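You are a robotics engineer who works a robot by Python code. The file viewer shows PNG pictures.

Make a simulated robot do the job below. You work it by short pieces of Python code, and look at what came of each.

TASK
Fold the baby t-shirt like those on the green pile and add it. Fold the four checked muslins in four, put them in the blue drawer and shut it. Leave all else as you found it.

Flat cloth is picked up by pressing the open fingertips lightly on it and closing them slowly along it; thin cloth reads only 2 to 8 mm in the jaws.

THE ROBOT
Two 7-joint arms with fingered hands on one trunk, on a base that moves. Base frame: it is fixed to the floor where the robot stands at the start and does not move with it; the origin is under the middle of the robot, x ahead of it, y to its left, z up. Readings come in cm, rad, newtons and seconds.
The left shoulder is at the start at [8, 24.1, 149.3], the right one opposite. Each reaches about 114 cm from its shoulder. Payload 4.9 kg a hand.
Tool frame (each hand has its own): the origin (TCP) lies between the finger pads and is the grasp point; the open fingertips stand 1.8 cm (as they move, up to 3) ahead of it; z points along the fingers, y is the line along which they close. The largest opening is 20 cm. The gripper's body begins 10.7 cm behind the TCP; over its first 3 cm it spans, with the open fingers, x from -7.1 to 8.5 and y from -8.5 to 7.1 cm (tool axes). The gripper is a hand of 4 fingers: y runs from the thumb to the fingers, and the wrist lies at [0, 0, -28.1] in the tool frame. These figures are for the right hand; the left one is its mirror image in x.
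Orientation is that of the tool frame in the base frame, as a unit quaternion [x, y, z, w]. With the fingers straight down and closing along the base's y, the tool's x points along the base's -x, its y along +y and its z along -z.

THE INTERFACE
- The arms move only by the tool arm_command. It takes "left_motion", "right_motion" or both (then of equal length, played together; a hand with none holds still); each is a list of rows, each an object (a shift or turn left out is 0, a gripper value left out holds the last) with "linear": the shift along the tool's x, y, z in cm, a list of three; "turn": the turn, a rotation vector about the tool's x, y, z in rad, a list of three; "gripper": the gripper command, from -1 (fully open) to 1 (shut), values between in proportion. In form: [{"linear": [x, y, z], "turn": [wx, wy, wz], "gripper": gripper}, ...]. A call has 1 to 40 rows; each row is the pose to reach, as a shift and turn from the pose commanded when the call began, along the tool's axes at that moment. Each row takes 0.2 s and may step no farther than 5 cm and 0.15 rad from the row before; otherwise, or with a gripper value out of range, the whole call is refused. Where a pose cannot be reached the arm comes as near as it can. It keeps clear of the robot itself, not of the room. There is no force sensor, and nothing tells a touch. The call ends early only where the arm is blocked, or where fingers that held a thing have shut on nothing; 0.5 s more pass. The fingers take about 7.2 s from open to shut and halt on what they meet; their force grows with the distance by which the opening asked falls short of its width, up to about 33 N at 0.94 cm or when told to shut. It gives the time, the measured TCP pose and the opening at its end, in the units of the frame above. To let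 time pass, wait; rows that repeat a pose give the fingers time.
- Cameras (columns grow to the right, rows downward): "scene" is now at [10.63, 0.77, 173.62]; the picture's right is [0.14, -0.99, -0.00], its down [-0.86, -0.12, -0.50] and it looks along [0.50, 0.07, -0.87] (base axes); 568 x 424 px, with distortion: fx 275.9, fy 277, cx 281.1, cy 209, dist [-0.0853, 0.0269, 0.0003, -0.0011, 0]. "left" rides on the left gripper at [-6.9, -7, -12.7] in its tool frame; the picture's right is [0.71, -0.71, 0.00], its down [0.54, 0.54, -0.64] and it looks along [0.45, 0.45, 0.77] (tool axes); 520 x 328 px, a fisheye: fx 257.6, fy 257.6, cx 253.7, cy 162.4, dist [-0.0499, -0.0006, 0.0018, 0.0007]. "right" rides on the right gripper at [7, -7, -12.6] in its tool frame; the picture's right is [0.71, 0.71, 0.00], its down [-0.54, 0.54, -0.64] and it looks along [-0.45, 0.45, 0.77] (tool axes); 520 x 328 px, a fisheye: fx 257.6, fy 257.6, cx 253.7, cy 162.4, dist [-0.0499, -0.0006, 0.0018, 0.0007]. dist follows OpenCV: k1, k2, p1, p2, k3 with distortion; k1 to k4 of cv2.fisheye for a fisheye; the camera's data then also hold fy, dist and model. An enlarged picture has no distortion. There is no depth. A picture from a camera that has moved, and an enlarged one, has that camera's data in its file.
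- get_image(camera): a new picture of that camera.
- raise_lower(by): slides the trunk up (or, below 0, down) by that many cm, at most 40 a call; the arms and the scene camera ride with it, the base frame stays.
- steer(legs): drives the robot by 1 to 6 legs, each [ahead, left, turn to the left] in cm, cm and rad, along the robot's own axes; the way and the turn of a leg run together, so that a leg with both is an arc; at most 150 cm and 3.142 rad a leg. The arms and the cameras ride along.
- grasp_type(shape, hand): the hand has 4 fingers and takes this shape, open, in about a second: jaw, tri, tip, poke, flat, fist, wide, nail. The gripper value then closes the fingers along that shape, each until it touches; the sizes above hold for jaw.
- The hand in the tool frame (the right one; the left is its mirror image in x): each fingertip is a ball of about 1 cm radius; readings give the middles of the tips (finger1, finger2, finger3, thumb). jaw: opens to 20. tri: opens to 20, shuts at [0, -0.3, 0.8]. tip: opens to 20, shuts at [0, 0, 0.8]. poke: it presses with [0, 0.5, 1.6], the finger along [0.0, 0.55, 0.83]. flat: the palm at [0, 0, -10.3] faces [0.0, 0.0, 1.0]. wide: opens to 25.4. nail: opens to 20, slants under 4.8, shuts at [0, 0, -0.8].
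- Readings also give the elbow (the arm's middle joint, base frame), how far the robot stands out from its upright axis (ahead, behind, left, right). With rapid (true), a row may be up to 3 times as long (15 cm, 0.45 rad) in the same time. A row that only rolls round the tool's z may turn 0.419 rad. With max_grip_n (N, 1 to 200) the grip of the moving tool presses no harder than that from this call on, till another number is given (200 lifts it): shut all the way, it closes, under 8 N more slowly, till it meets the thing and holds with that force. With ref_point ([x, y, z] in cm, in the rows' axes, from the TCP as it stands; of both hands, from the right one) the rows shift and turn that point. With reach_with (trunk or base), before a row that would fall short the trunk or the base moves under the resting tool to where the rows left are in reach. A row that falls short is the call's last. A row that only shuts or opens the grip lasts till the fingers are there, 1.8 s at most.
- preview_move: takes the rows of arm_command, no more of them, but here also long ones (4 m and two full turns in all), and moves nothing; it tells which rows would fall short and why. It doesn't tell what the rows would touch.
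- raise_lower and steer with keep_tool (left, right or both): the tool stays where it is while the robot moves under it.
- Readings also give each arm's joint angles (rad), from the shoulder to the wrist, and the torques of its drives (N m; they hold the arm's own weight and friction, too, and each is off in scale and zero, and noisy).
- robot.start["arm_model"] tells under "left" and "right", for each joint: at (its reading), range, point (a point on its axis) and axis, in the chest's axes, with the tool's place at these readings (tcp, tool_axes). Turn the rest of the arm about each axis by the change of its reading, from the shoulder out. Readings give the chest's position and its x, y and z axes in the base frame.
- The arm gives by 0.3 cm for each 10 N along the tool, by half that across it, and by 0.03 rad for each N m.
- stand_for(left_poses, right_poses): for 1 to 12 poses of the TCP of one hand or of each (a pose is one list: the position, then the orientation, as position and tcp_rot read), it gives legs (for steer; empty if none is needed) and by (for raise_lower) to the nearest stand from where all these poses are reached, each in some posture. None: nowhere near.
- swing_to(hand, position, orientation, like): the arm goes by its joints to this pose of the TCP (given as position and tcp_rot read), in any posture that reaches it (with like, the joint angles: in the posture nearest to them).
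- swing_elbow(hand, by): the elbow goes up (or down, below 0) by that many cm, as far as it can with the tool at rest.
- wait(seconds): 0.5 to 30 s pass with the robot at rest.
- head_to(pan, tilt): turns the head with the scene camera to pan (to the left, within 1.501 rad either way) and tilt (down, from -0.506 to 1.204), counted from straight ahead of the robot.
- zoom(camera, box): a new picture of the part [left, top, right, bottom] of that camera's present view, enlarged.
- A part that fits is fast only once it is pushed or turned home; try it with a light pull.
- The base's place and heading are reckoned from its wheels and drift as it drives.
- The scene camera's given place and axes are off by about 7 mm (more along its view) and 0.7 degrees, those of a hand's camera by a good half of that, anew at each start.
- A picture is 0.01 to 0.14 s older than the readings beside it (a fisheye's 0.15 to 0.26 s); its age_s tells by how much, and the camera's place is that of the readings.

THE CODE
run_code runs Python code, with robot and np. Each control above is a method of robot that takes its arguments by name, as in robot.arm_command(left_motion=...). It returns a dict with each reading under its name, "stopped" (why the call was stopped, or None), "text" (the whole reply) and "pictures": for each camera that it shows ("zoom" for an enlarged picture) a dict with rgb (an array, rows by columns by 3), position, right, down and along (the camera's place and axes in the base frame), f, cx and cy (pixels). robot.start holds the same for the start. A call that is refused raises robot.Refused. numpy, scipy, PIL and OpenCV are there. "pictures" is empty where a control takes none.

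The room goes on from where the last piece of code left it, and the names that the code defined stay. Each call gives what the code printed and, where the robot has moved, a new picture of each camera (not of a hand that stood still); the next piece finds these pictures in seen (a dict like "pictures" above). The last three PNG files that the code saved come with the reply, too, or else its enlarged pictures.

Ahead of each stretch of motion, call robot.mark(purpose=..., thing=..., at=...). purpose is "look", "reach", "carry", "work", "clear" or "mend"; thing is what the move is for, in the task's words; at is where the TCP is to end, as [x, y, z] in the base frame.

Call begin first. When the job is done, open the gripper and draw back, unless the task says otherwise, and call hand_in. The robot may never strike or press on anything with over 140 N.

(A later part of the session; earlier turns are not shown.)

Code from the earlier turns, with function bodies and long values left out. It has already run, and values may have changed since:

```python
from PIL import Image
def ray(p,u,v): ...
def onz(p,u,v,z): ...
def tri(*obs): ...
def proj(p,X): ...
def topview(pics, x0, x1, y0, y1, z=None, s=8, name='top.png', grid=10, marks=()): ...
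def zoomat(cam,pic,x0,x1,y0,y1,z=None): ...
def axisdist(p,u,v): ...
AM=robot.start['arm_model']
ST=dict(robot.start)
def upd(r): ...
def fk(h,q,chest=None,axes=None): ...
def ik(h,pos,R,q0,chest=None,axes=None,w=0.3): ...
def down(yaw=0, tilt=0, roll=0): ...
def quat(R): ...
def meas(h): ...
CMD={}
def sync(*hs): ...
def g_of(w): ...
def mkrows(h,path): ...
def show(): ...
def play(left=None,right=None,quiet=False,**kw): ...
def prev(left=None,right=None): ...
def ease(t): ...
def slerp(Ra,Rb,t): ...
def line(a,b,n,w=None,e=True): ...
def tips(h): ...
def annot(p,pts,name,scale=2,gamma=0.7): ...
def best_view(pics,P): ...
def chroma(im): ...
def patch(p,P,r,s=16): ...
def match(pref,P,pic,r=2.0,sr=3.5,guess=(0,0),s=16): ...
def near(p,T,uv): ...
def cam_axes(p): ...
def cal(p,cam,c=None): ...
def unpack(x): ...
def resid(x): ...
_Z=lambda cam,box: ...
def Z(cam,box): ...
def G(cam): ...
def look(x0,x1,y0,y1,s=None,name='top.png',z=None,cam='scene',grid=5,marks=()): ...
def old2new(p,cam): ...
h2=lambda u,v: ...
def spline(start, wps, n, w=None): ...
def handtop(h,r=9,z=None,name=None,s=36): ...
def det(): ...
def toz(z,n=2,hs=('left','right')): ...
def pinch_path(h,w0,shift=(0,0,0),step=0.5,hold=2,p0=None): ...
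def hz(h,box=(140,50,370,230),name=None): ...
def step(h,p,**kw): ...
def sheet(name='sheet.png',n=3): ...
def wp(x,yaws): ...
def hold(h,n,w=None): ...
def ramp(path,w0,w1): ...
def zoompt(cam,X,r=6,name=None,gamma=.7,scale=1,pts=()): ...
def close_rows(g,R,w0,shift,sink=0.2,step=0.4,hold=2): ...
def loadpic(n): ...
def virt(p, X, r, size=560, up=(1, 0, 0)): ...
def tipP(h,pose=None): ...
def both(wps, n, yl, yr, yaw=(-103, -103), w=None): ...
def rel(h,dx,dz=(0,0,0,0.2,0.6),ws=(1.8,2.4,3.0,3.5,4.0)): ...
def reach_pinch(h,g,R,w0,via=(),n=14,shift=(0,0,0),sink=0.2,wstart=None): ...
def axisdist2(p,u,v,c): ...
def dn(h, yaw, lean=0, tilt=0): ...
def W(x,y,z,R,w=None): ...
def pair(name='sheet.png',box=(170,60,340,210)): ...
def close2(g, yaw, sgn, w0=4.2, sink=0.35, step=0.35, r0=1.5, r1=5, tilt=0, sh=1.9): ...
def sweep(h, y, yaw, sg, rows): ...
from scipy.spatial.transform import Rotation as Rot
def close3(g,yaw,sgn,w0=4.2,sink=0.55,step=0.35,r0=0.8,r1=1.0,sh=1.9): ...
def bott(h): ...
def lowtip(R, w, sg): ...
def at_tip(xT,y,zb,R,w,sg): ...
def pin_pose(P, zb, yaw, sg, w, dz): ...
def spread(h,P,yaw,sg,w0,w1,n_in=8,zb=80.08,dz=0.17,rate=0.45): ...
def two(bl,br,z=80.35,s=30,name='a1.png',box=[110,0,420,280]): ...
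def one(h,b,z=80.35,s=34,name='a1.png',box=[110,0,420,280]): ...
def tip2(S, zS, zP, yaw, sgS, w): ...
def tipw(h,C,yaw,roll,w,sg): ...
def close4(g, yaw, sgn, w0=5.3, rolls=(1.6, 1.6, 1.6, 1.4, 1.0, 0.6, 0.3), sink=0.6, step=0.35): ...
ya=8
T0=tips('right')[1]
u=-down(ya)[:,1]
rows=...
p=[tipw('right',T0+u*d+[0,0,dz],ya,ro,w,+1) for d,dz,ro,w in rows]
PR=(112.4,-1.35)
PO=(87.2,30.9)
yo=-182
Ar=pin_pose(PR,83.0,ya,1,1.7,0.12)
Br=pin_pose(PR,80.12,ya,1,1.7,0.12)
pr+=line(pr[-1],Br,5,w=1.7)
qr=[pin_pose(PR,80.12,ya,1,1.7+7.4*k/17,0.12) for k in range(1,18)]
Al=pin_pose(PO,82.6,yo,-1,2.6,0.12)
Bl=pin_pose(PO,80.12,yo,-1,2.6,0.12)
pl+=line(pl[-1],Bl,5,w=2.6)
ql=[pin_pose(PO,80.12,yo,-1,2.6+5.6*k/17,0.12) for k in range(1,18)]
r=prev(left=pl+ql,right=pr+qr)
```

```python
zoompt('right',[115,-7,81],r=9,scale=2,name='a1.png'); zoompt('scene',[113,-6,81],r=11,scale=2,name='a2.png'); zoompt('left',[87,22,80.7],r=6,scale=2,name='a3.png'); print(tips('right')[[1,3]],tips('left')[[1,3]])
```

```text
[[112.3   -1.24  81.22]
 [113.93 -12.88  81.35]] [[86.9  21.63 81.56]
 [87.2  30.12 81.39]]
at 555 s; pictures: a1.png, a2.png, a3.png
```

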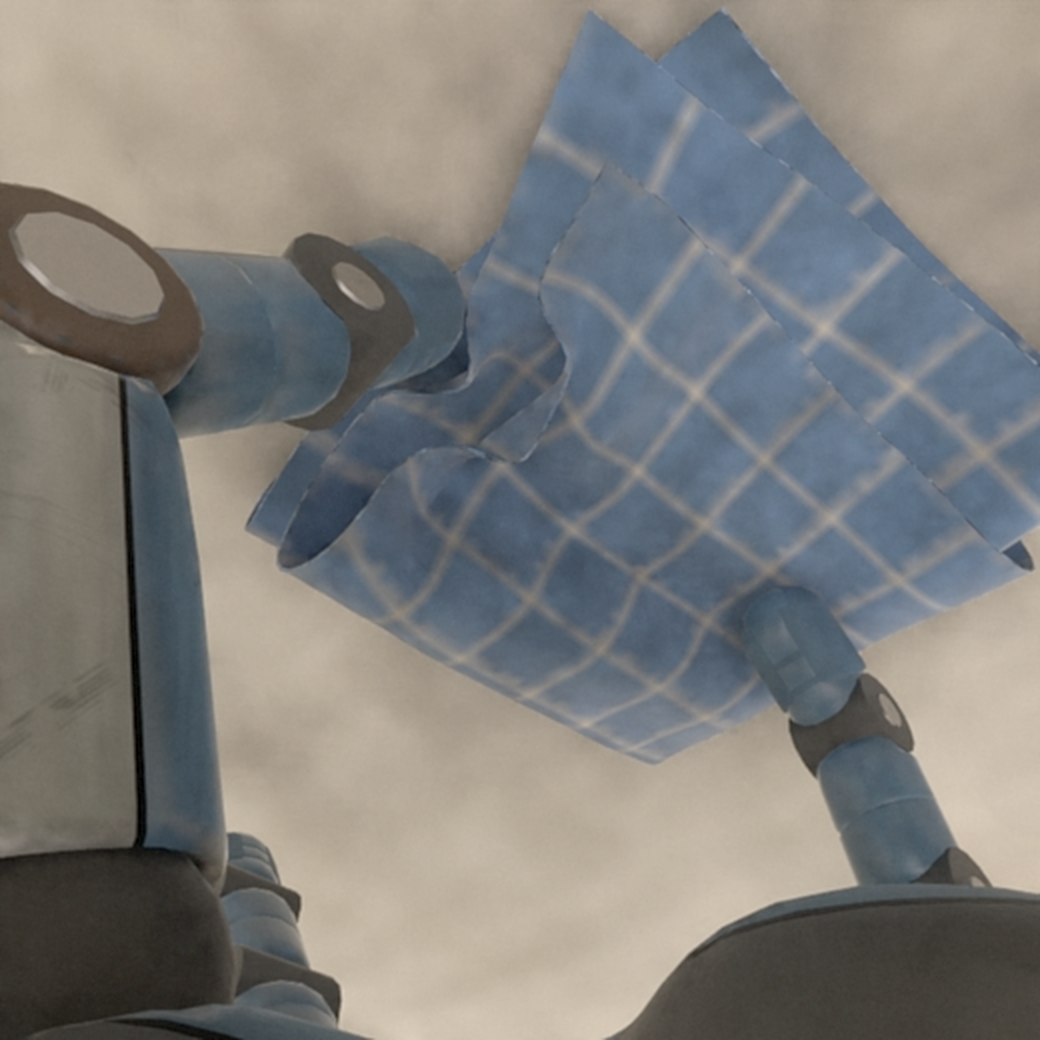

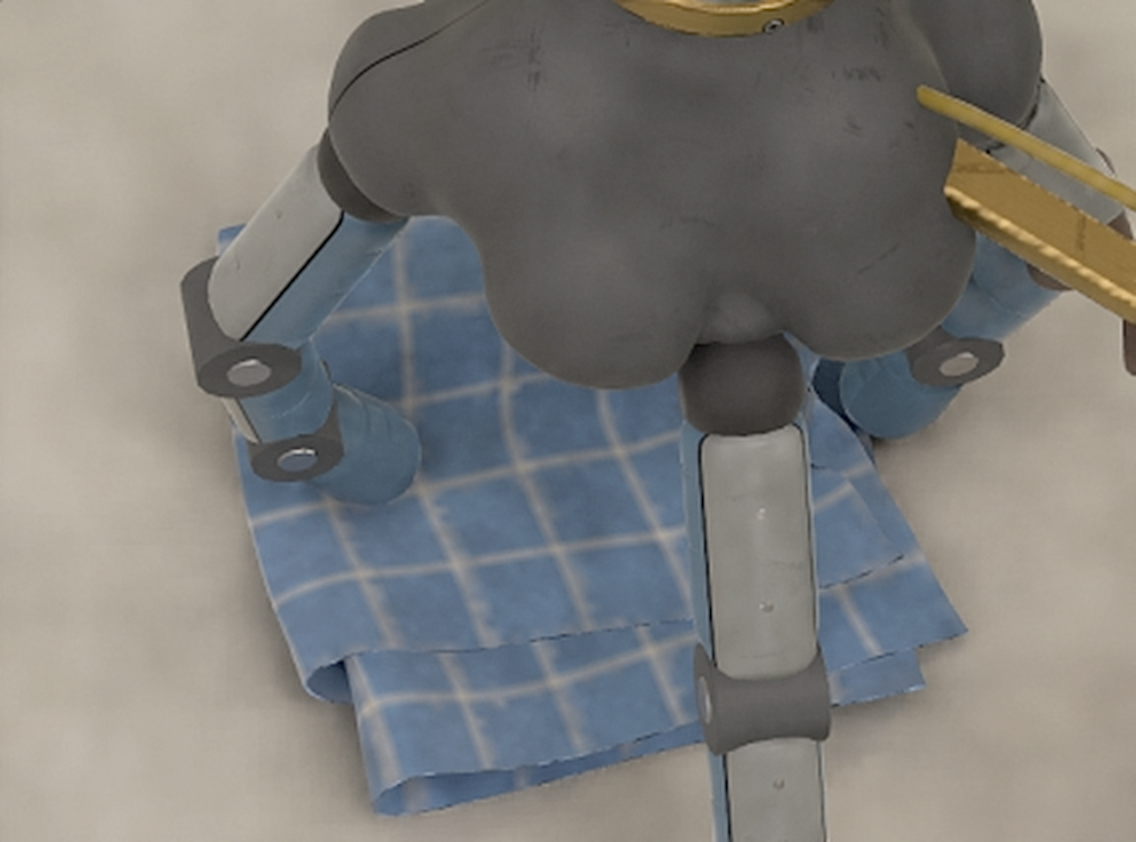

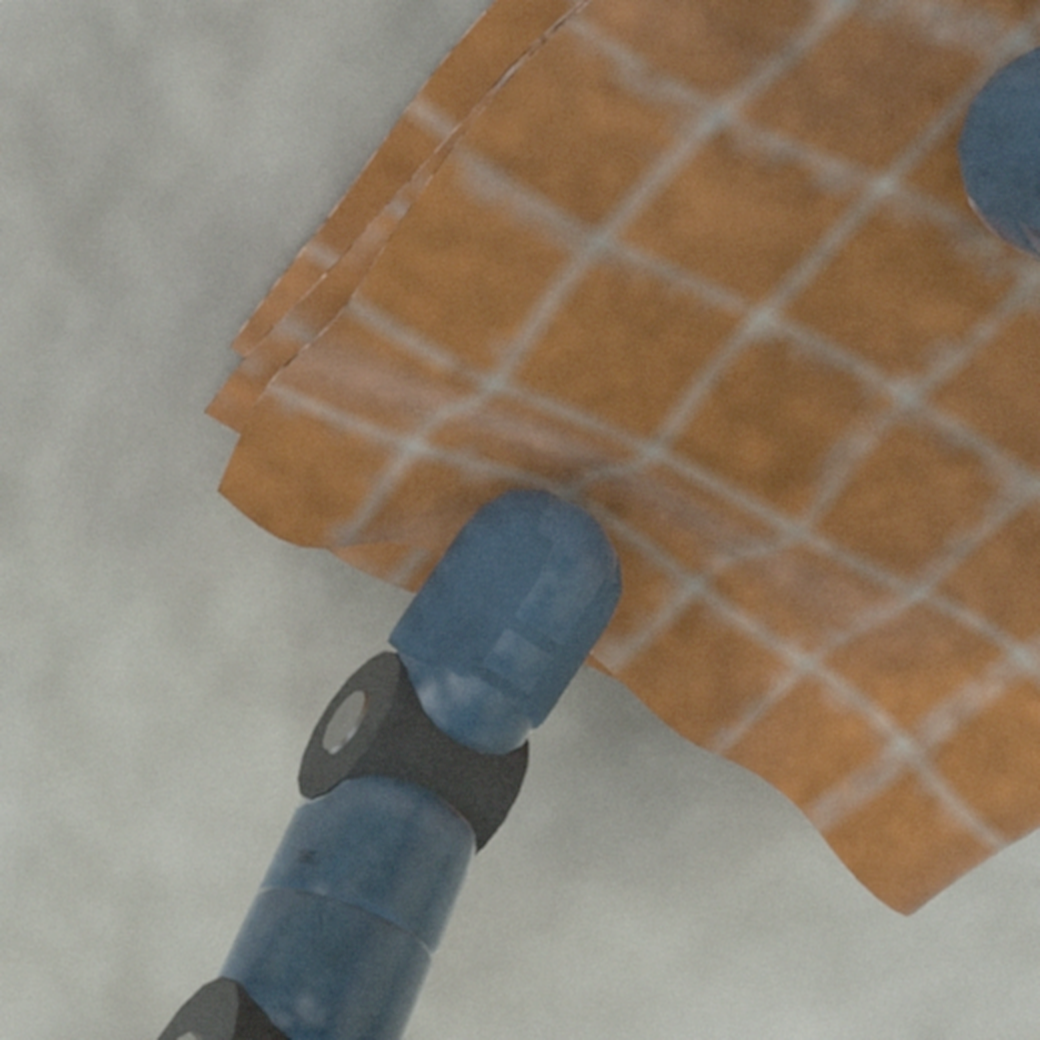

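```python
ql2=[pin_pose(PO,80.12,yo,-1,8.2+1.3*k/3,0.05) for k in range(1,4)]
aL=ql2[-1][0]
ql2+=spline(ql2[-1],[(aL+[0,0,2.5],ql2[-1][1]),(np.array([88,36,93.]),down(-180))],12,w=9.5)
a=CMD['right'][0].copy(); R_=CMD['right'][1]; y2=48; PR=(111.6,-5.0)
A=pin_pose(PR,83.2,y2,1,2.0,0.15)
pr=ramp(spline(CMD['right'],[(a+[0,-0.2,2.2],R_),(a+[0,0,4.2],down(25)),(A[0],A[1])],15),9.4,2.0); pr[0]=(pr[0][0],pr[0][1],9.6); pr[1]=(pr[1][0],pr[1][1],9.4)
robot.mark(purpose='work',thing='blue muslin',at=[115.5,-8.5,82])
play(left=ql2,right=pr,quiet=True); bott('right'); print(tips('right')[[1,3]])
one('right',(102,124,-18,6),name='a1.png',z=80.5); zoompt('scene',[113,-6,81],r=11,scale=2,name='a2.png'); zoompt('scene',[89,26,80.6],r=10,scale=2,name='a3.png');
```

```text
right z 85.06 w 2.18 bottoms [85.02 83.24 85.34 83.4 ]
[[111.61  -5.23  84.24]
 [114.51  -7.73  84.4 ]]
at 559 s; pictures: scene, right, left, a1.png, a2.png, a3.png
```

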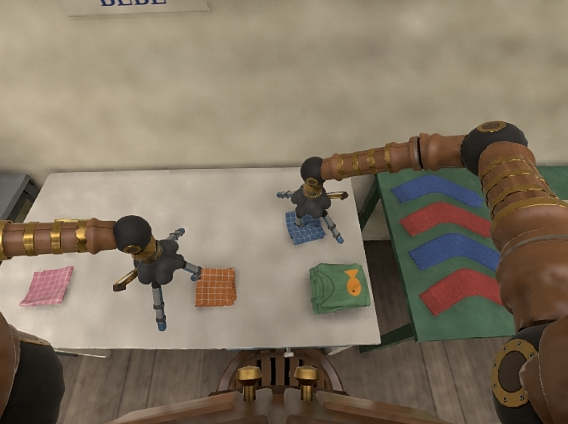

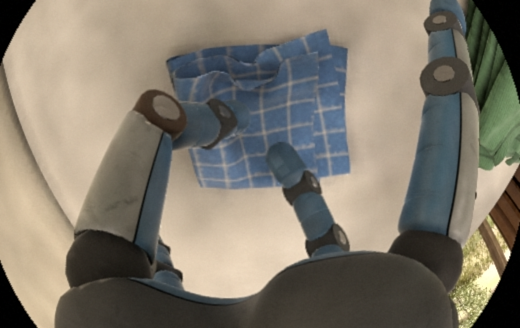

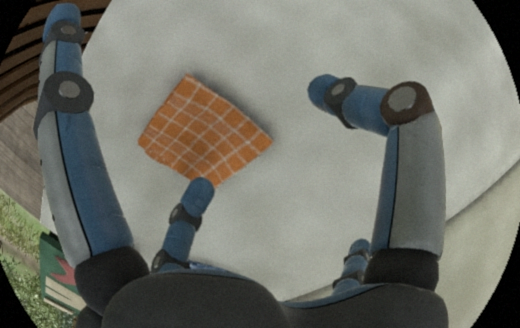

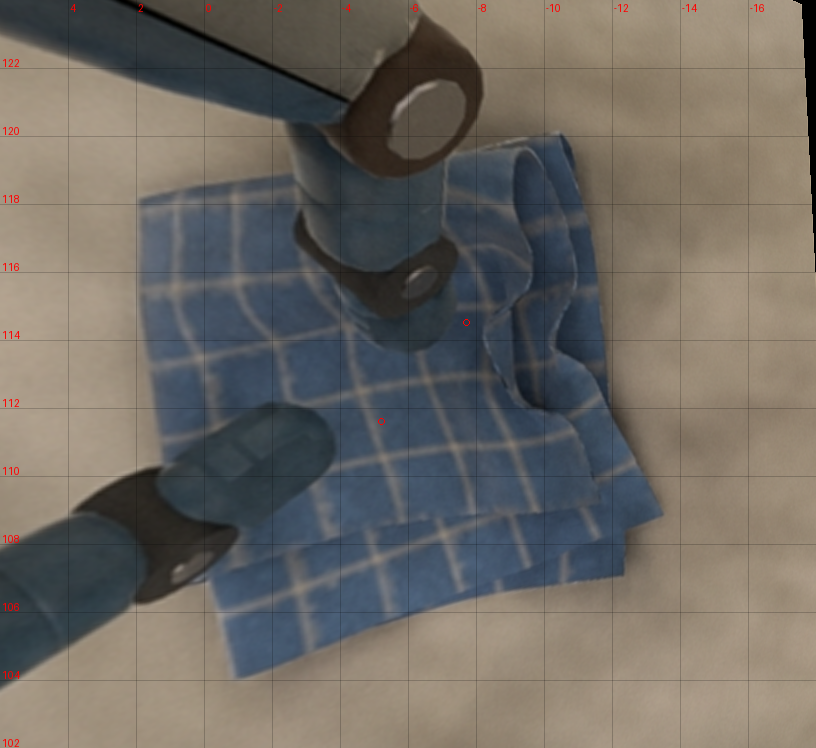

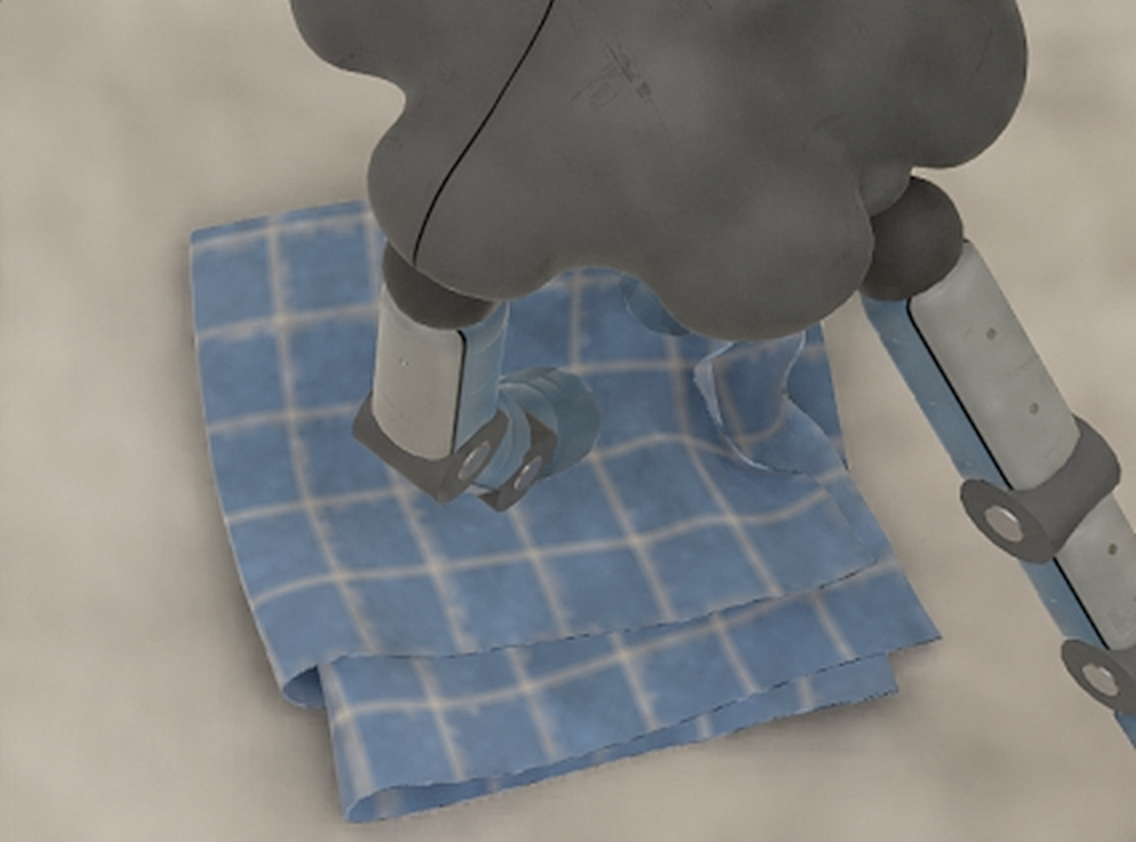

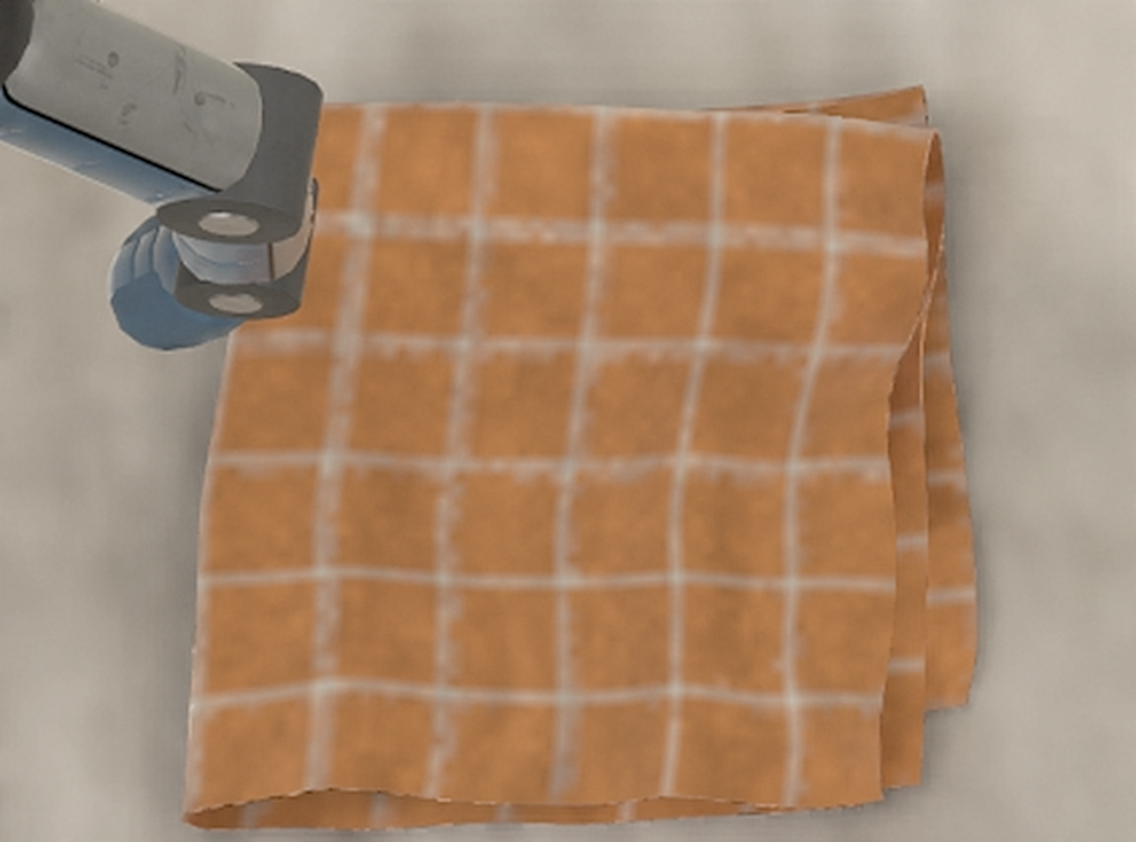

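```python
y2=33; PR=(111.4,-3.8)
B=pin_pose(PR,80.12,y2,1,2.0,0.1)
q=[pin_pose(PR,80.12,y2,1,2.0+5.0*k/11,0.1) for k in range(1,12)]
play(right=line(CMD['right'],B,6,w=2.0)+q,quiet=True); bott('right')
a=CMD['right'][0].copy(); R_=CMD['right'][1]
robot.mark(purpose='clear',thing='blue muslin',at=[104,-22,97])
p=spline(CMD['right'],[(a+[0,0,3.0],R_),(np.array([110,-14,93.]),down(25)),(np.array([100,-22,98.]),down(10))],13,w=7.0)
play(right=p); look(98,124,-18,8,z=80.6,grid=2,s=30); zoompt('scene',[113,-6,81],r=11,scale=2,name='a2.png');
```

```text
right z 81.97 w 6.44 bottoms [81.55 80.44 81.22 80.53]
left pos [88.03 35.97 93.  ] err [ 0.03 -0.03  0.  ] w 9.77 q [ 1.28  1.45 -2.35  2.34  0.89 -1.13 -0.32] elb [73.3, 69.5, 141.0]
right pos [ 99.9  -22.17  97.98] err [-0.1  -0.17 -0.02] w 6.96 q [ 1.01  1.54 -2.15  2.18  1.18 -1.12 -0.47] elb [85.1, -56.1, 145.4]
scale 30
at 566 s; pictures: scene, right, top.png, a2.png
```

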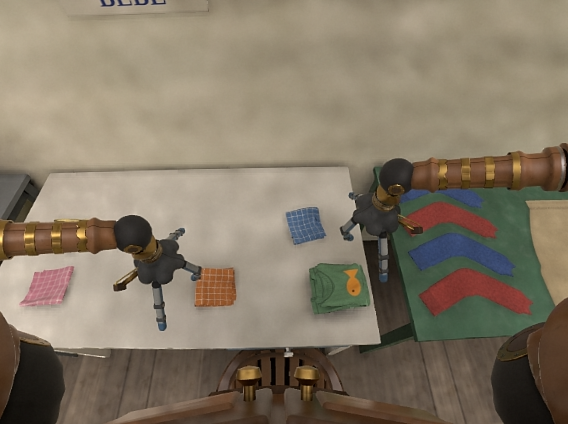

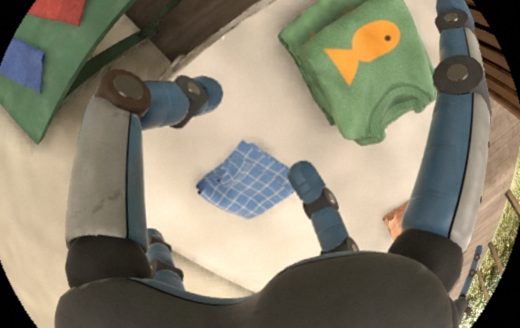

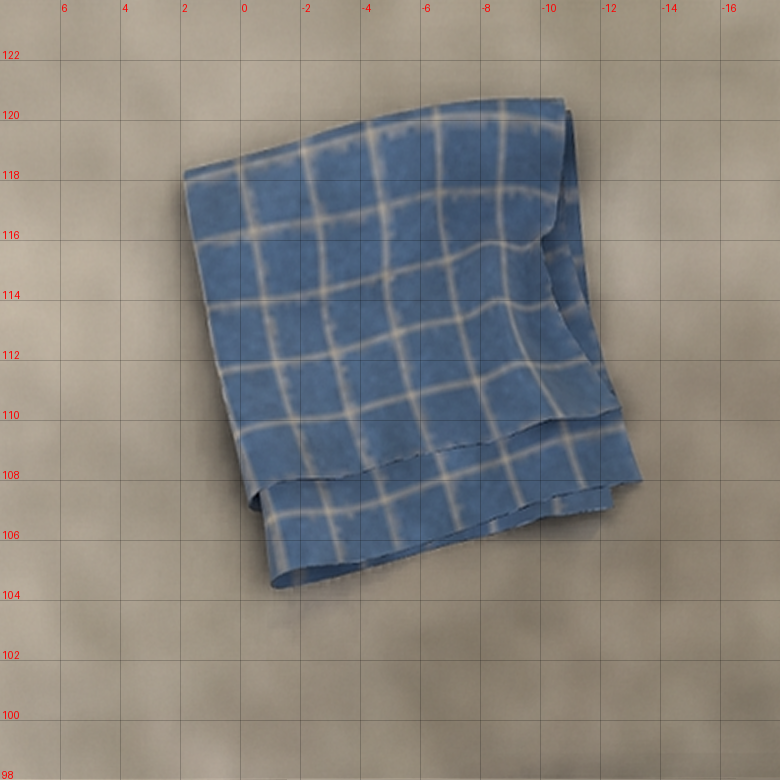

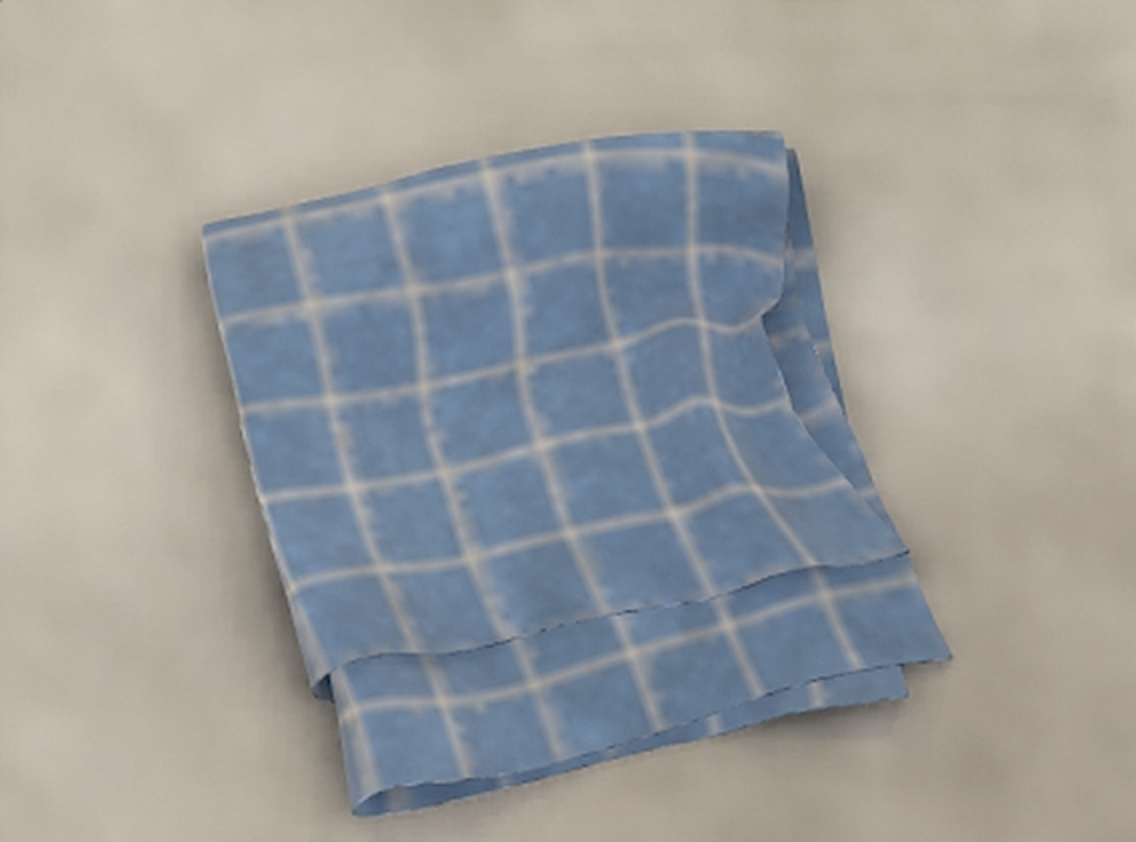

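```python
def chest_at(x,y,hd,dz):
    c,s=np.cos(np.radians(hd)),np.sin(np.radians(hd)); return [x+0.6*c,y+0.6*s,149.2+dz],np.array([[c,s,0],[-s,c,0],[0,0,1]])
def knobR(pitch,spin,yaw=0):
    # fingers toward +x, pitched down; spin about the tool's z
    return down(yaw)@Rot.from_euler('y',-(90-pitch),degrees=True).as_matrix()@Rot.from_euler('z',spin,degrees=True).as_matrix()
print(knobR(20,0).round(2))
qL=np.array(ST['left_joint angles']); qR=np.array(ST['right_joint angles'])
for st in [(30,44,0,-8),(30,44,-10,-8),(28,40,-10,-12),(33,46,-15,-10)]:
    ch,ax=chest_at(*st); print(st)
    for nm,h,P,R in [('yellow','left',[108.3,82.5,81],down(-180)),('pink','left',[88.5,81,81],down(-175)),('orange','left',[89,31,81],down(-180)),('blueR','right',[112,-1,81],down(12)),('blueL','left',[112,-1,81],down(-168)),
                     ('drawL','left',[52,9,68.5],down(-90)),('drawL2','left',[52,-4,68.5],down(-90)),('drawR','right',[52,-4,68.5],down(90)),
                     ('knob','right',[69,2.5,70],knobR(25,45)),('pulled','right',[36,2.5,70],knobR(25,45))]:
        q,e=ik(h,np.array(P,float),R,(qL if h=='left' else qR)*0.7,ch,ax); print('  ',nm,round(e,2),q.round(2))
```

```text
[[-0.34  0.    0.94]
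 [ 0.    1.    0.  ]
 [-0.94  0.   -0.34]]
(30, 44, 0, -8)
   yellow 0.01 [ 0.76  1.1  -1.61  1.05  1.17 -1.32 -1.21]
   pink 0.0 [ 1.16  1.23 -2.02  1.76  1.12 -1.23 -0.72]
   orange 0.01 [ 0.14  1.02 -1.67  1.41  1.04 -1.41 -0.23]
   blueR 0.02 [ 0.66  1.12 -1.5   0.73  1.21 -1.28 -1.67]
   blueL 15.33 [-0.66  1.19 -1.18  0.19  1.08 -0.96 -0.5 ]
   drawL 0.01 [-0.62  0.66 -1.36  1.21  0.65 -1.41  1.8 ]
   drawL2 0.05 [-1.18  0.96 -1.26  0.38  1.06 -1.11  1.58]
   drawR 3.03 [ 1.86  1.25 -2.56  1.99  0.78 -0.98 -2.57]
   knob 13.32 [ 1.86  1.05 -2.56  1.73 -0.93 -0.27  1.11]
   pulled 37.55 [ 1.86  1.42 -2.56  2.14  0.69 -0.59 -0.17]
(30, 44, -10, -8)
   yellow 0.01 [ 1.06  1.12 -1.71  1.22  1.18 -1.31 -1.15]
   pink 0.0 [ 1.39  1.31 -2.12  1.86  1.13 -1.15 -0.67]
   orange 0.0 [ 0.4   1.01 -1.73  1.56  1.01 -1.43 -0.14]
   blueR 0.4 [ 0.19  1.15 -1.28  0.23  1.19 -1.22 -1.91]
   blueL 12.19 [-0.5   1.18 -1.18  0.19  1.09 -1.02 -0.49]
   drawL 0.01 [-0.43  0.58 -1.36  1.3   0.58 -1.46  1.85]
   drawL2 0.02 [-0.89  0.89 -1.3   0.66  0.94 -1.2   1.76]
   drawR 0.02 [ 1.69  1.21 -2.56  2.    0.68 -0.97 -2.52]
   knob 8.03 [ 1.86  0.93 -2.56  1.68 -1.41 -0.22  1.39]
   pulled 0.01 [ 1.1  -0.51  0.64  1.6   1.33 -1.74 -2.87]
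(28, 40, -10, -12)
   yellow 0.01 [ 1.07  1.16 -1.64  1.17  1.21 -1.36 -1.24]
   pink 0.0 [ 1.44  1.33 -2.03  1.84  1.2  -1.22 -0.79]
   orange 0.0 [ 0.49  1.08 -1.74  1.65  1.06 -1.46 -0.17]
   blueR 0.15 [ 0.16  1.2  -1.29  0.28  1.2  -1.28 -1.83]
   blueL 10.25 [-0.46  1.23 -1.25  0.19  1.16 -1.08 -0.53]
   drawL 0.01 [-0.24  0.5  -1.38  1.51  0.5  -1.61  1.79]
   drawL2 0.01 [-0.65  0.81 -1.32  1.04  0.8  -1.38  1.84]
   drawR 0.02 [ 1.56  1.28 -2.56  2.12  0.68 -1.02 -2.33]
   knob 7.73 [ 1.86  0.94 -2.56  1.86 -0.76 -0.31  0.74]
   pulled 30.47 [ 1.86  1.4  -2.56  2.16  0.8  -0.38 -0.5 ]
(33, 46, -15, -10)
   yellow 0.01 [ 1.27  1.18 -1.81  1.45  1.2  -1.31 -1.02]
   pink 0.0 [ 1.51  1.41 -2.21  2.02  1.11 -1.1  -0.55]
   orange 0.0 [ 0.49  1.02 -1.76  1.7   1.   -1.48 -0.02]
   blueR 0.05 [ 0.23  1.16 -1.36  0.42  1.21 -1.28 -1.83]
   blueL 9.56 [-0.46  1.2  -1.26  0.19  1.18 -1.07 -0.44]
   drawL 0.01 [-0.42  0.59 -1.34  1.35  0.57 -1.51  1.94]
   drawL2 0.02 [-0.84  0.89 -1.29  0.73  0.92 -1.24  1.85]
   drawR 0.02 [ 1.61  1.28 -2.56  2.03  0.72 -0.94 -2.53]
   knob 6.95 [ 1.86  0.96 -2.56  1.74 -1.5  -0.17  1.45]
   pulled 0.01 [ 1.17 -0.43  0.62  1.64  1.23 -1.88 -2.85]
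at 566 s; pictures: none, as the robot has not moved
```

```python
for h in('left','right'):
    p_=G(h); Image.fromarray((255*(p_['rgb']/255.)**.7).astype(np.uint8)).resize((1040,656),Image.LANCZOS).save(h+'_full.png')
zk=zoompt('scene',[60,3,72],r=26,scale=2,name='a1.png')
print(ST['stands out'],ST['robot x, y, heading'])
```

```text
[65.0, 30.0, 74.0, 69.0] [50.13, 4.01, 0.007]
at 566 s; pictures: left_full.png, right_full.png, a1.png
```

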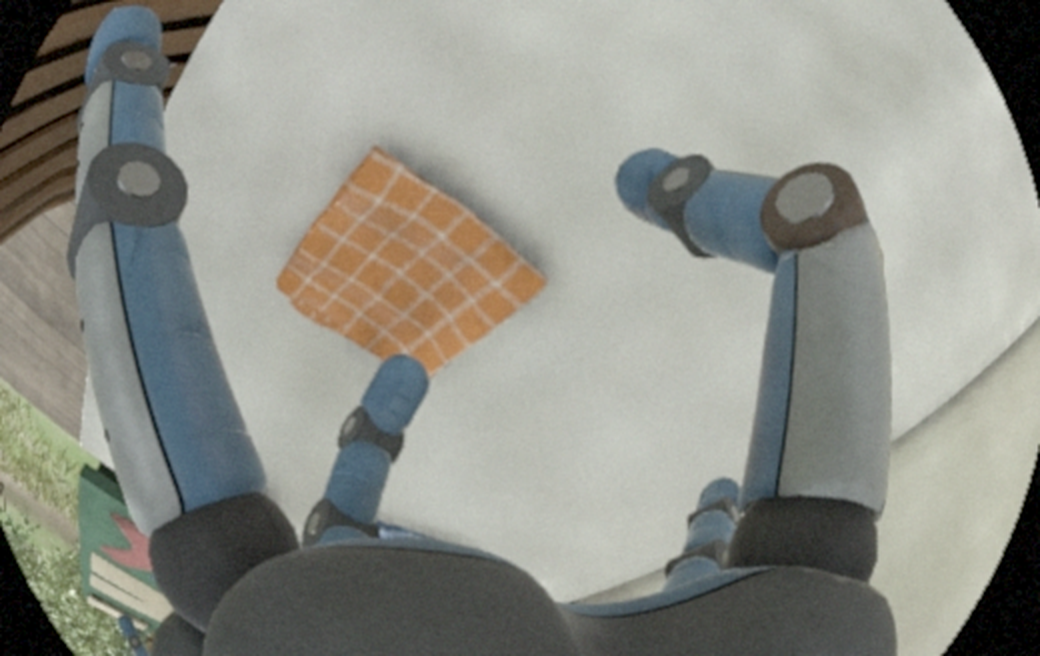

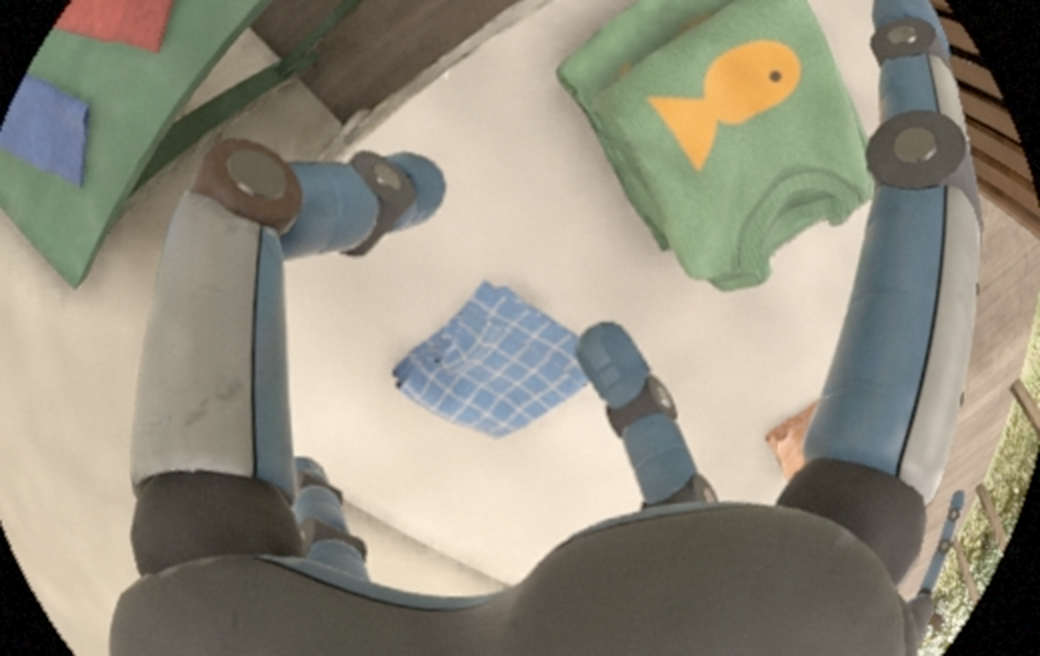

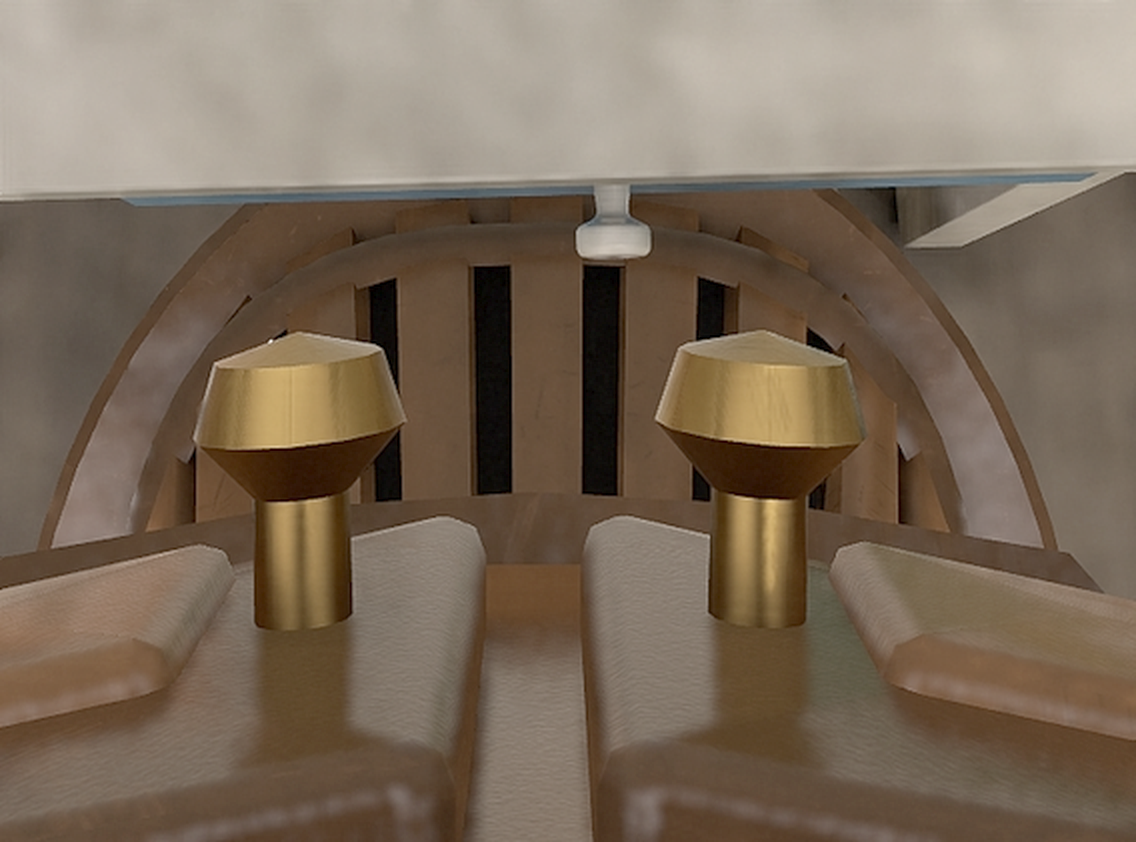

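```python
c0=np.array(ST['robot x, y, heading'][:2])
pL_=G('left'); pR_=G('right')
for nm,p_,uvs in(('L',pL_,[(2,244),(40,218),(74,200)]),('R',pR_,[(978,193),(1010,216),(1038,235)])):
    for u,v in uvs: print(nm,axisdist2(p_,u/2,v/2,c0))
for nm,uv in [('face',(614,259)),('headL',(576,240)),('headR',(653,240)),('headback',(614,222)),('neckL',(596,200)),('neckR',(630,200)),('root',(613,186))]:
    print(nm,onz(zk,*h2(*uv),70.0))
print('front L',onz(zk,*h2(131,205),65.5),'front R',onz(zk,*h2(1078,181),65.5))
print('table edge',onz(zk,*h2(100,198),80),onz(zk,*h2(613,185),80),onz(zk,*h2(1100,172),80))
```

```text
L (array([55.8,  0.7, 79.9]), 6.6)
L (array([56.6,  0.3, 73.9]), 7.5)
L (array([57.7, -0.1, 68.5]), 8.6)
R (array([57. , 10.4, 73.6]), 9.4)
R (array([56.6, 10.1, 79.4]), 8.9)
R (array([56.1,  9.8, 84.1]), 8.3)
face [67.89  1.01 70.  ]
headL [68.61  2.65 70.  ]
headR [68.61 -0.68 70.  ]
headback [69.3  1.  70. ]
neckL [70.15  1.77 70.  ]
neckR [70.15  0.29 70.  ]
root [70.69  1.02 70.  ]
front L [70.28 22.77 65.5 ] front R [ 71.31 -20.35  65.5 ]
table edge [69.38 21.49 80.  ] [69.86  1.3  80.  ] [ 70.35 -18.01  80.  ]
at 566 s; pictures: none, as the robot has not moved
```

```python
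lo,hi=np.array(AM['right']['range']).T
def track(h,q,poses,ch,ax):
    E=[];M=[]
    for P,R in poses:
        q,e=ik(h,np.array(P,float),R,q,ch,ax); E.append(e); l,u=np.array(AM[h]['range']).T; M.append(min(np.min(q-l),np.min(u-q)))
    return max(E),min(M),q
res=[]
for x,y,hd,dz in [(14,30,0,-15),(18,36,-15,-15),(20,40,-25,-12),(22,42,-30,-12),(24,44,-35,-12),(24,40,-25,-15),(20,36,-20,-18),(26,44,-40,-14),(20,40,-30,-18)]:
    ch,ax=chest_at(x,y,hd,dz); out=[]
    for pit in(15,30):
        q0=np.array([0.9,0.9,-1.9,1.7,0.3,-0.8,0.0])
        best=max([track('right',q0,[([xx,1,70],knobR(pit,sp,1.4)) for xx in(60,69,58,46,33)],ch,ax)[:2]+(sp,) for sp in(-45,45)],key=lambda t:t[1]-t[0])
        out.append('knob%d e%.1f m%.2f sp%d'%(pit,*best))
    for nm,P,R in [('yel',[108.3,82.5,81],down(-180)),('pink',[88.5,81,81],down(-175)),('or',[89,31,81],down(-180)),('dL',[52,9,68.5],down(-90)),('dR',[52,-5,68.5],down(-90))]:
        e,m,q=track('left',qL*0.7,[(P,R)],ch,ax); out.append('%s e%.1f el%.2f'%(nm,e,q[3]))
    dcol=np.hypot(max(0,33-x),max(0,y-23.5))
    print((x,y,hd,dz),'col %.0f'%dcol,' | '.join(out))
```

```text
(14, 30, 0, -15) col 20 knob15 e31.6 m0.01 sp-45 | knob30 e26.4 m0.01 sp-45 | yel e5.8 el0.19 | pink e0.0 el1.19 | or e0.0 el1.22 | dL e0.0 el1.60 | dR e0.0 el1.17
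(18, 36, -15, -15) col 20 knob15 e25.7 m0.01 sp-45 | knob30 e21.6 m0.01 sp-45 | yel e0.0 el0.66 | pink e0.0 el1.59 | or e0.0 el1.54 | dL e0.0 el1.65 | dR e0.0 el1.21
(20, 40, -25, -12) col 21 knob15 e17.2 m0.01 sp45 | knob30 e16.9 m0.01 sp45 | yel e0.0 el0.98 | pink e0.0 el1.72 | or e0.0 el1.64 | dL e0.0 el1.61 | dR e0.0 el1.14
(22, 42, -30, -12) col 22 knob15 e19.4 m0.01 sp-45 | knob30 e14.4 m0.01 sp45 | yel e0.0 el1.16 | pink e0.0 el1.82 | or e0.0 el1.73 | dL e0.0 el1.62 | dR e0.0 el1.16
(24, 44, -35, -12) col 22 knob15 e12.7 m0.01 sp-45 | knob30 e11.6 m0.01 sp45 | yel e0.0 el1.30 | pink e0.0 el1.91 | or e0.0 el1.81 | dL e0.0 el1.63 | dR e0.0 el1.17
(24, 40, -25, -15) col 19 knob15 e18.8 m0.01 sp45 | knob30 e18.7 m0.01 sp-45 | yel e0.0 el1.22 | pink e0.0 el1.87 | or e0.0 el1.79 | dL e0.0 el1.70 | dR e0.0 el1.25
(20, 36, -20, -18) col 18 knob15 e23.7 m0.01 sp-45 | knob30 e19.7 m0.01 sp-45 | yel e0.0 el0.96 | pink e0.0 el1.73 | or e0.0 el1.71 | dL e0.0 el1.78 | dR e0.0 el1.36
(26, 44, -40, -14) col 22 knob15 e11.1 m0.01 sp-45 | knob30 e9.7 m0.01 sp45 | yel e0.0 el1.43 | pink e0.0 el1.99 | or e0.0 el1.94 | dL e0.0 el1.73 | dR e0.0 el1.30
(20, 40, -30, -18) col 21 knob15 e16.2 m0.01 sp45 | knob30 e13.3 m0.01 sp-45 | yel e0.0 el1.14 | pink e0.0 el1.83 | or e0.0 el1.79 | dL e0.0 el1.78 | dR e0.0 el1.36
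at 566 s; pictures: none, as the robot has not moved
```

```python
def track2(h,q,poses,ch,ax):
    out=[]
    for P,R in poses:
        q,e=ik(h,np.array(P,float),R,q,ch,ax); out.append((e,q.copy(),fk(h,q,ch,ax)[2]))
    return out
for st in [(20,36,-15,-15),(24,40,-20,-12),(16,30,0,-15),(-5,22,0,-18),(-12,20,0,-20)]:
    ch,ax=chest_at(*st)
    for pit,sp,q0 in [(25,45,[0.2,0.4,-0.3,1.1,0,0,0]),(25,45,[1.0,0.9,-1.9,1.6,0.3,-0.8,0])]:
        o=track2('right',np.array(q0,float),[([xx,1,70],knobR(pit,sp,1.4)) for xx in(69,62,55,48,41,34)],ch,ax)
        print(st,q0[2],'err',[round(e,1) for e,_,_ in o]); print('     ',o[0][1].round(2),o[3][1].round(2),o[-1][1].round(2))
```

```text
(20, 36, -15, -15) -0.3 err [np.float64(0.0), np.float64(0.0), np.float64(0.0), np.float64(0.0), np.float64(0.0), np.float64(0.0)]
      [ 0.5  -0.47 -0.17  1.87 -2.16  0.65  1.11] [ 0.46 -0.8   0.17  2.   -1.72  0.84  0.69] [ 0.47 -0.94  0.38  1.96 -1.46  1.03  0.45]
(20, 36, -15, -15) -1.9 err [np.float64(0.6), np.float64(5.5), np.float64(10.1), np.float64(14.7), np.float64(19.2), np.float64(23.7)]
      [ 1.76  0.79 -2.56  1.87 -0.86 -0.45  0.72] [ 1.86  1.12 -2.56  2.07  0.05 -0.25 -0.01] [ 1.86  1.33 -2.56  2.18  0.7  -0.29 -0.53]
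(24, 40, -20, -12) -0.3 err [np.float64(0.0), np.float64(0.0), np.float64(0.0), np.float64(0.0), np.float64(0.0), np.float64(0.0)]
      [ 0.27 -0.43  0.    1.78 -2.01  0.64  1.01] [ 0.29 -0.74  0.27  1.89 -1.63  0.86  0.63] [ 0.32 -0.86  0.47  1.83 -1.41  1.07  0.42]
(24, 40, -20, -12) -1.9 err [np.float64(0.5), np.float64(5.0), np.float64(9.5), np.float64(13.9), np.float64(18.3), np.float64(22.6)]
      [ 1.86  0.75 -2.56  1.78 -0.98 -0.24  0.73] [ 1.86  1.09 -2.56  1.87 -1.01  0.06  0.97] [ 1.86  1.24 -2.56  1.83 -0.75  0.33  0.77]
(16, 30, 0, -15) -0.3 err [np.float64(0.0), np.float64(0.0), np.float64(0.0), np.float64(0.0), np.float64(0.0), np.float64(0.0)]
      [ 0.74 -0.57 -0.2   1.92 -2.16  0.59  1.08] [ 0.67 -0.91  0.13  2.02 -1.63  0.74  0.59] [ 0.7  -1.06  0.33  1.96 -1.35  0.96  0.32]
(16, 30, 0, -15) -1.9 err [np.float64(4.0), np.float64(9.4), np.float64(14.5), np.float64(19.4), np.float64(24.2), np.float64(28.8)]
      [ 1.86  0.83 -2.56  1.93 -0.74 -0.59  0.69] [ 1.86  1.14 -2.56  2.25 -0.05 -0.69  0.29] [ 1.86  1.31 -2.56  2.44  0.24 -0.84  0.19]
(-5, 22, 0, -18) -0.3 err [np.float64(0.0), np.float64(0.0), np.float64(0.0), np.float64(0.0), np.float64(0.0), np.float64(0.0)]
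      [ 0.11 -0.11 -0.15  1.67 -0.05 -0.43 -0.75] [ 0.06 -0.58 -0.08  2.01 -0.02 -0.3  -0.81] [ 0.03 -0.89 -0.06  2.11 -0.02 -0.09 -0.82]
(-5, 22, 0, -18) -1.9 err [np.float64(0.0), np.float64(0.0), np.float64(0.0), np.float64(4.1), np.float64(9.5), np.float64(13.9)]
      [ 1.46  0.49 -2.06  1.67 -0.55 -0.62  0.37] [ 1.44  0.87 -2.56  2.03 -0.68 -1.07  0.85] [ 0.77  0.94 -2.56  2.17 -0.32 -1.89  1.18]
(-12, 20, 0, -20) -0.3 err [np.float64(0.0), np.float64(0.0), np.float64(0.0), np.float64(0.0), np.float64(0.0), np.float64(0.0)]
      [ 0.23  0.05 -0.34  1.55 -0.15 -0.47 -0.6 ] [ 0.16 -0.43 -0.19  1.97 -0.07 -0.41 -0.79] [ 0.1  -0.75 -0.13  2.12 -0.07 -0.25 -0.81]
(-12, 20, 0, -20) -1.9 err [np.float64(0.0), np.float64(0.0), np.float64(0.0), np.float64(0.0), np.float64(3.4), np.float64(8.5)]
      [ 1.14  0.46 -1.73  1.55 -0.46 -0.63  0.28] [ 1.71  0.67 -2.52  1.97 -0.75 -0.84  0.6 ] [ 1.12  0.94 -2.56  2.17 -0.51 -1.49  0.94]
at 566 s; pictures: none, as the robot has not moved
```

```python
ya=-172; g=np.array([112.45,-1.2,81.72]); RY=down(ya,0,-2.6)
p=ramp(spline(CMD['left'],[(g+[-4,7,7],RY),(g+[0,0,1.6],RY)],18),9.5,4.6); p+=line(p[-1],(g,RY),3,w=4.6)
c=close4(g,ya,+1,w0=4.6,rolls=(2.6,2.6,2.6,2.6,2.4,2.2,2.0),sink=0.55)
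r=prev(left=p+c)
if 'every row' in r['text']:
    robot.mark(purpose='reach',thing='blue muslin',at=g.tolist())
    ims=[]; step('left',p,max_grip_n=11); bott('left'); print(tips('left')[[1,3]])
    step('left',c[:4]); bott('left'); sheet(n=2); zoompt('right',[112,-3,81],r=10,scale=2,name='a3.png'); zoompt('scene',[112,-3,81],r=12,scale=2,name='a2.png');
```

```text
every row is in reach
left fingertips at the last pose, as now bent (base frame): [[98.2, -5.3, 82.5], [113.5, -9.1, 80.6], [127.1, -1.3, 82.5], [111.9, 2.4, 80.2]]
z 81.89 w 4.55 [0.   2.69 0.69] [-0.02 -2.87  0.62] [-14.33   0.05  -1.13]
left z 81.89 w 4.55 bottoms [82.04 80.32 81.95 80.14]
[[112.78  -4.13  81.32]
 [112.     1.37  81.14]]
z 81.44 w 3.4 [0.01 1.36 0.06] [ 0.06 -1.72  0.17] [-12.32   0.02   0.31]
left z 81.44 w 3.4 bottoms [80.14 80.43 80.4  80.2 ]
at 572 s; pictures: scene, left, sheet.png, a3.png, a2.png
```

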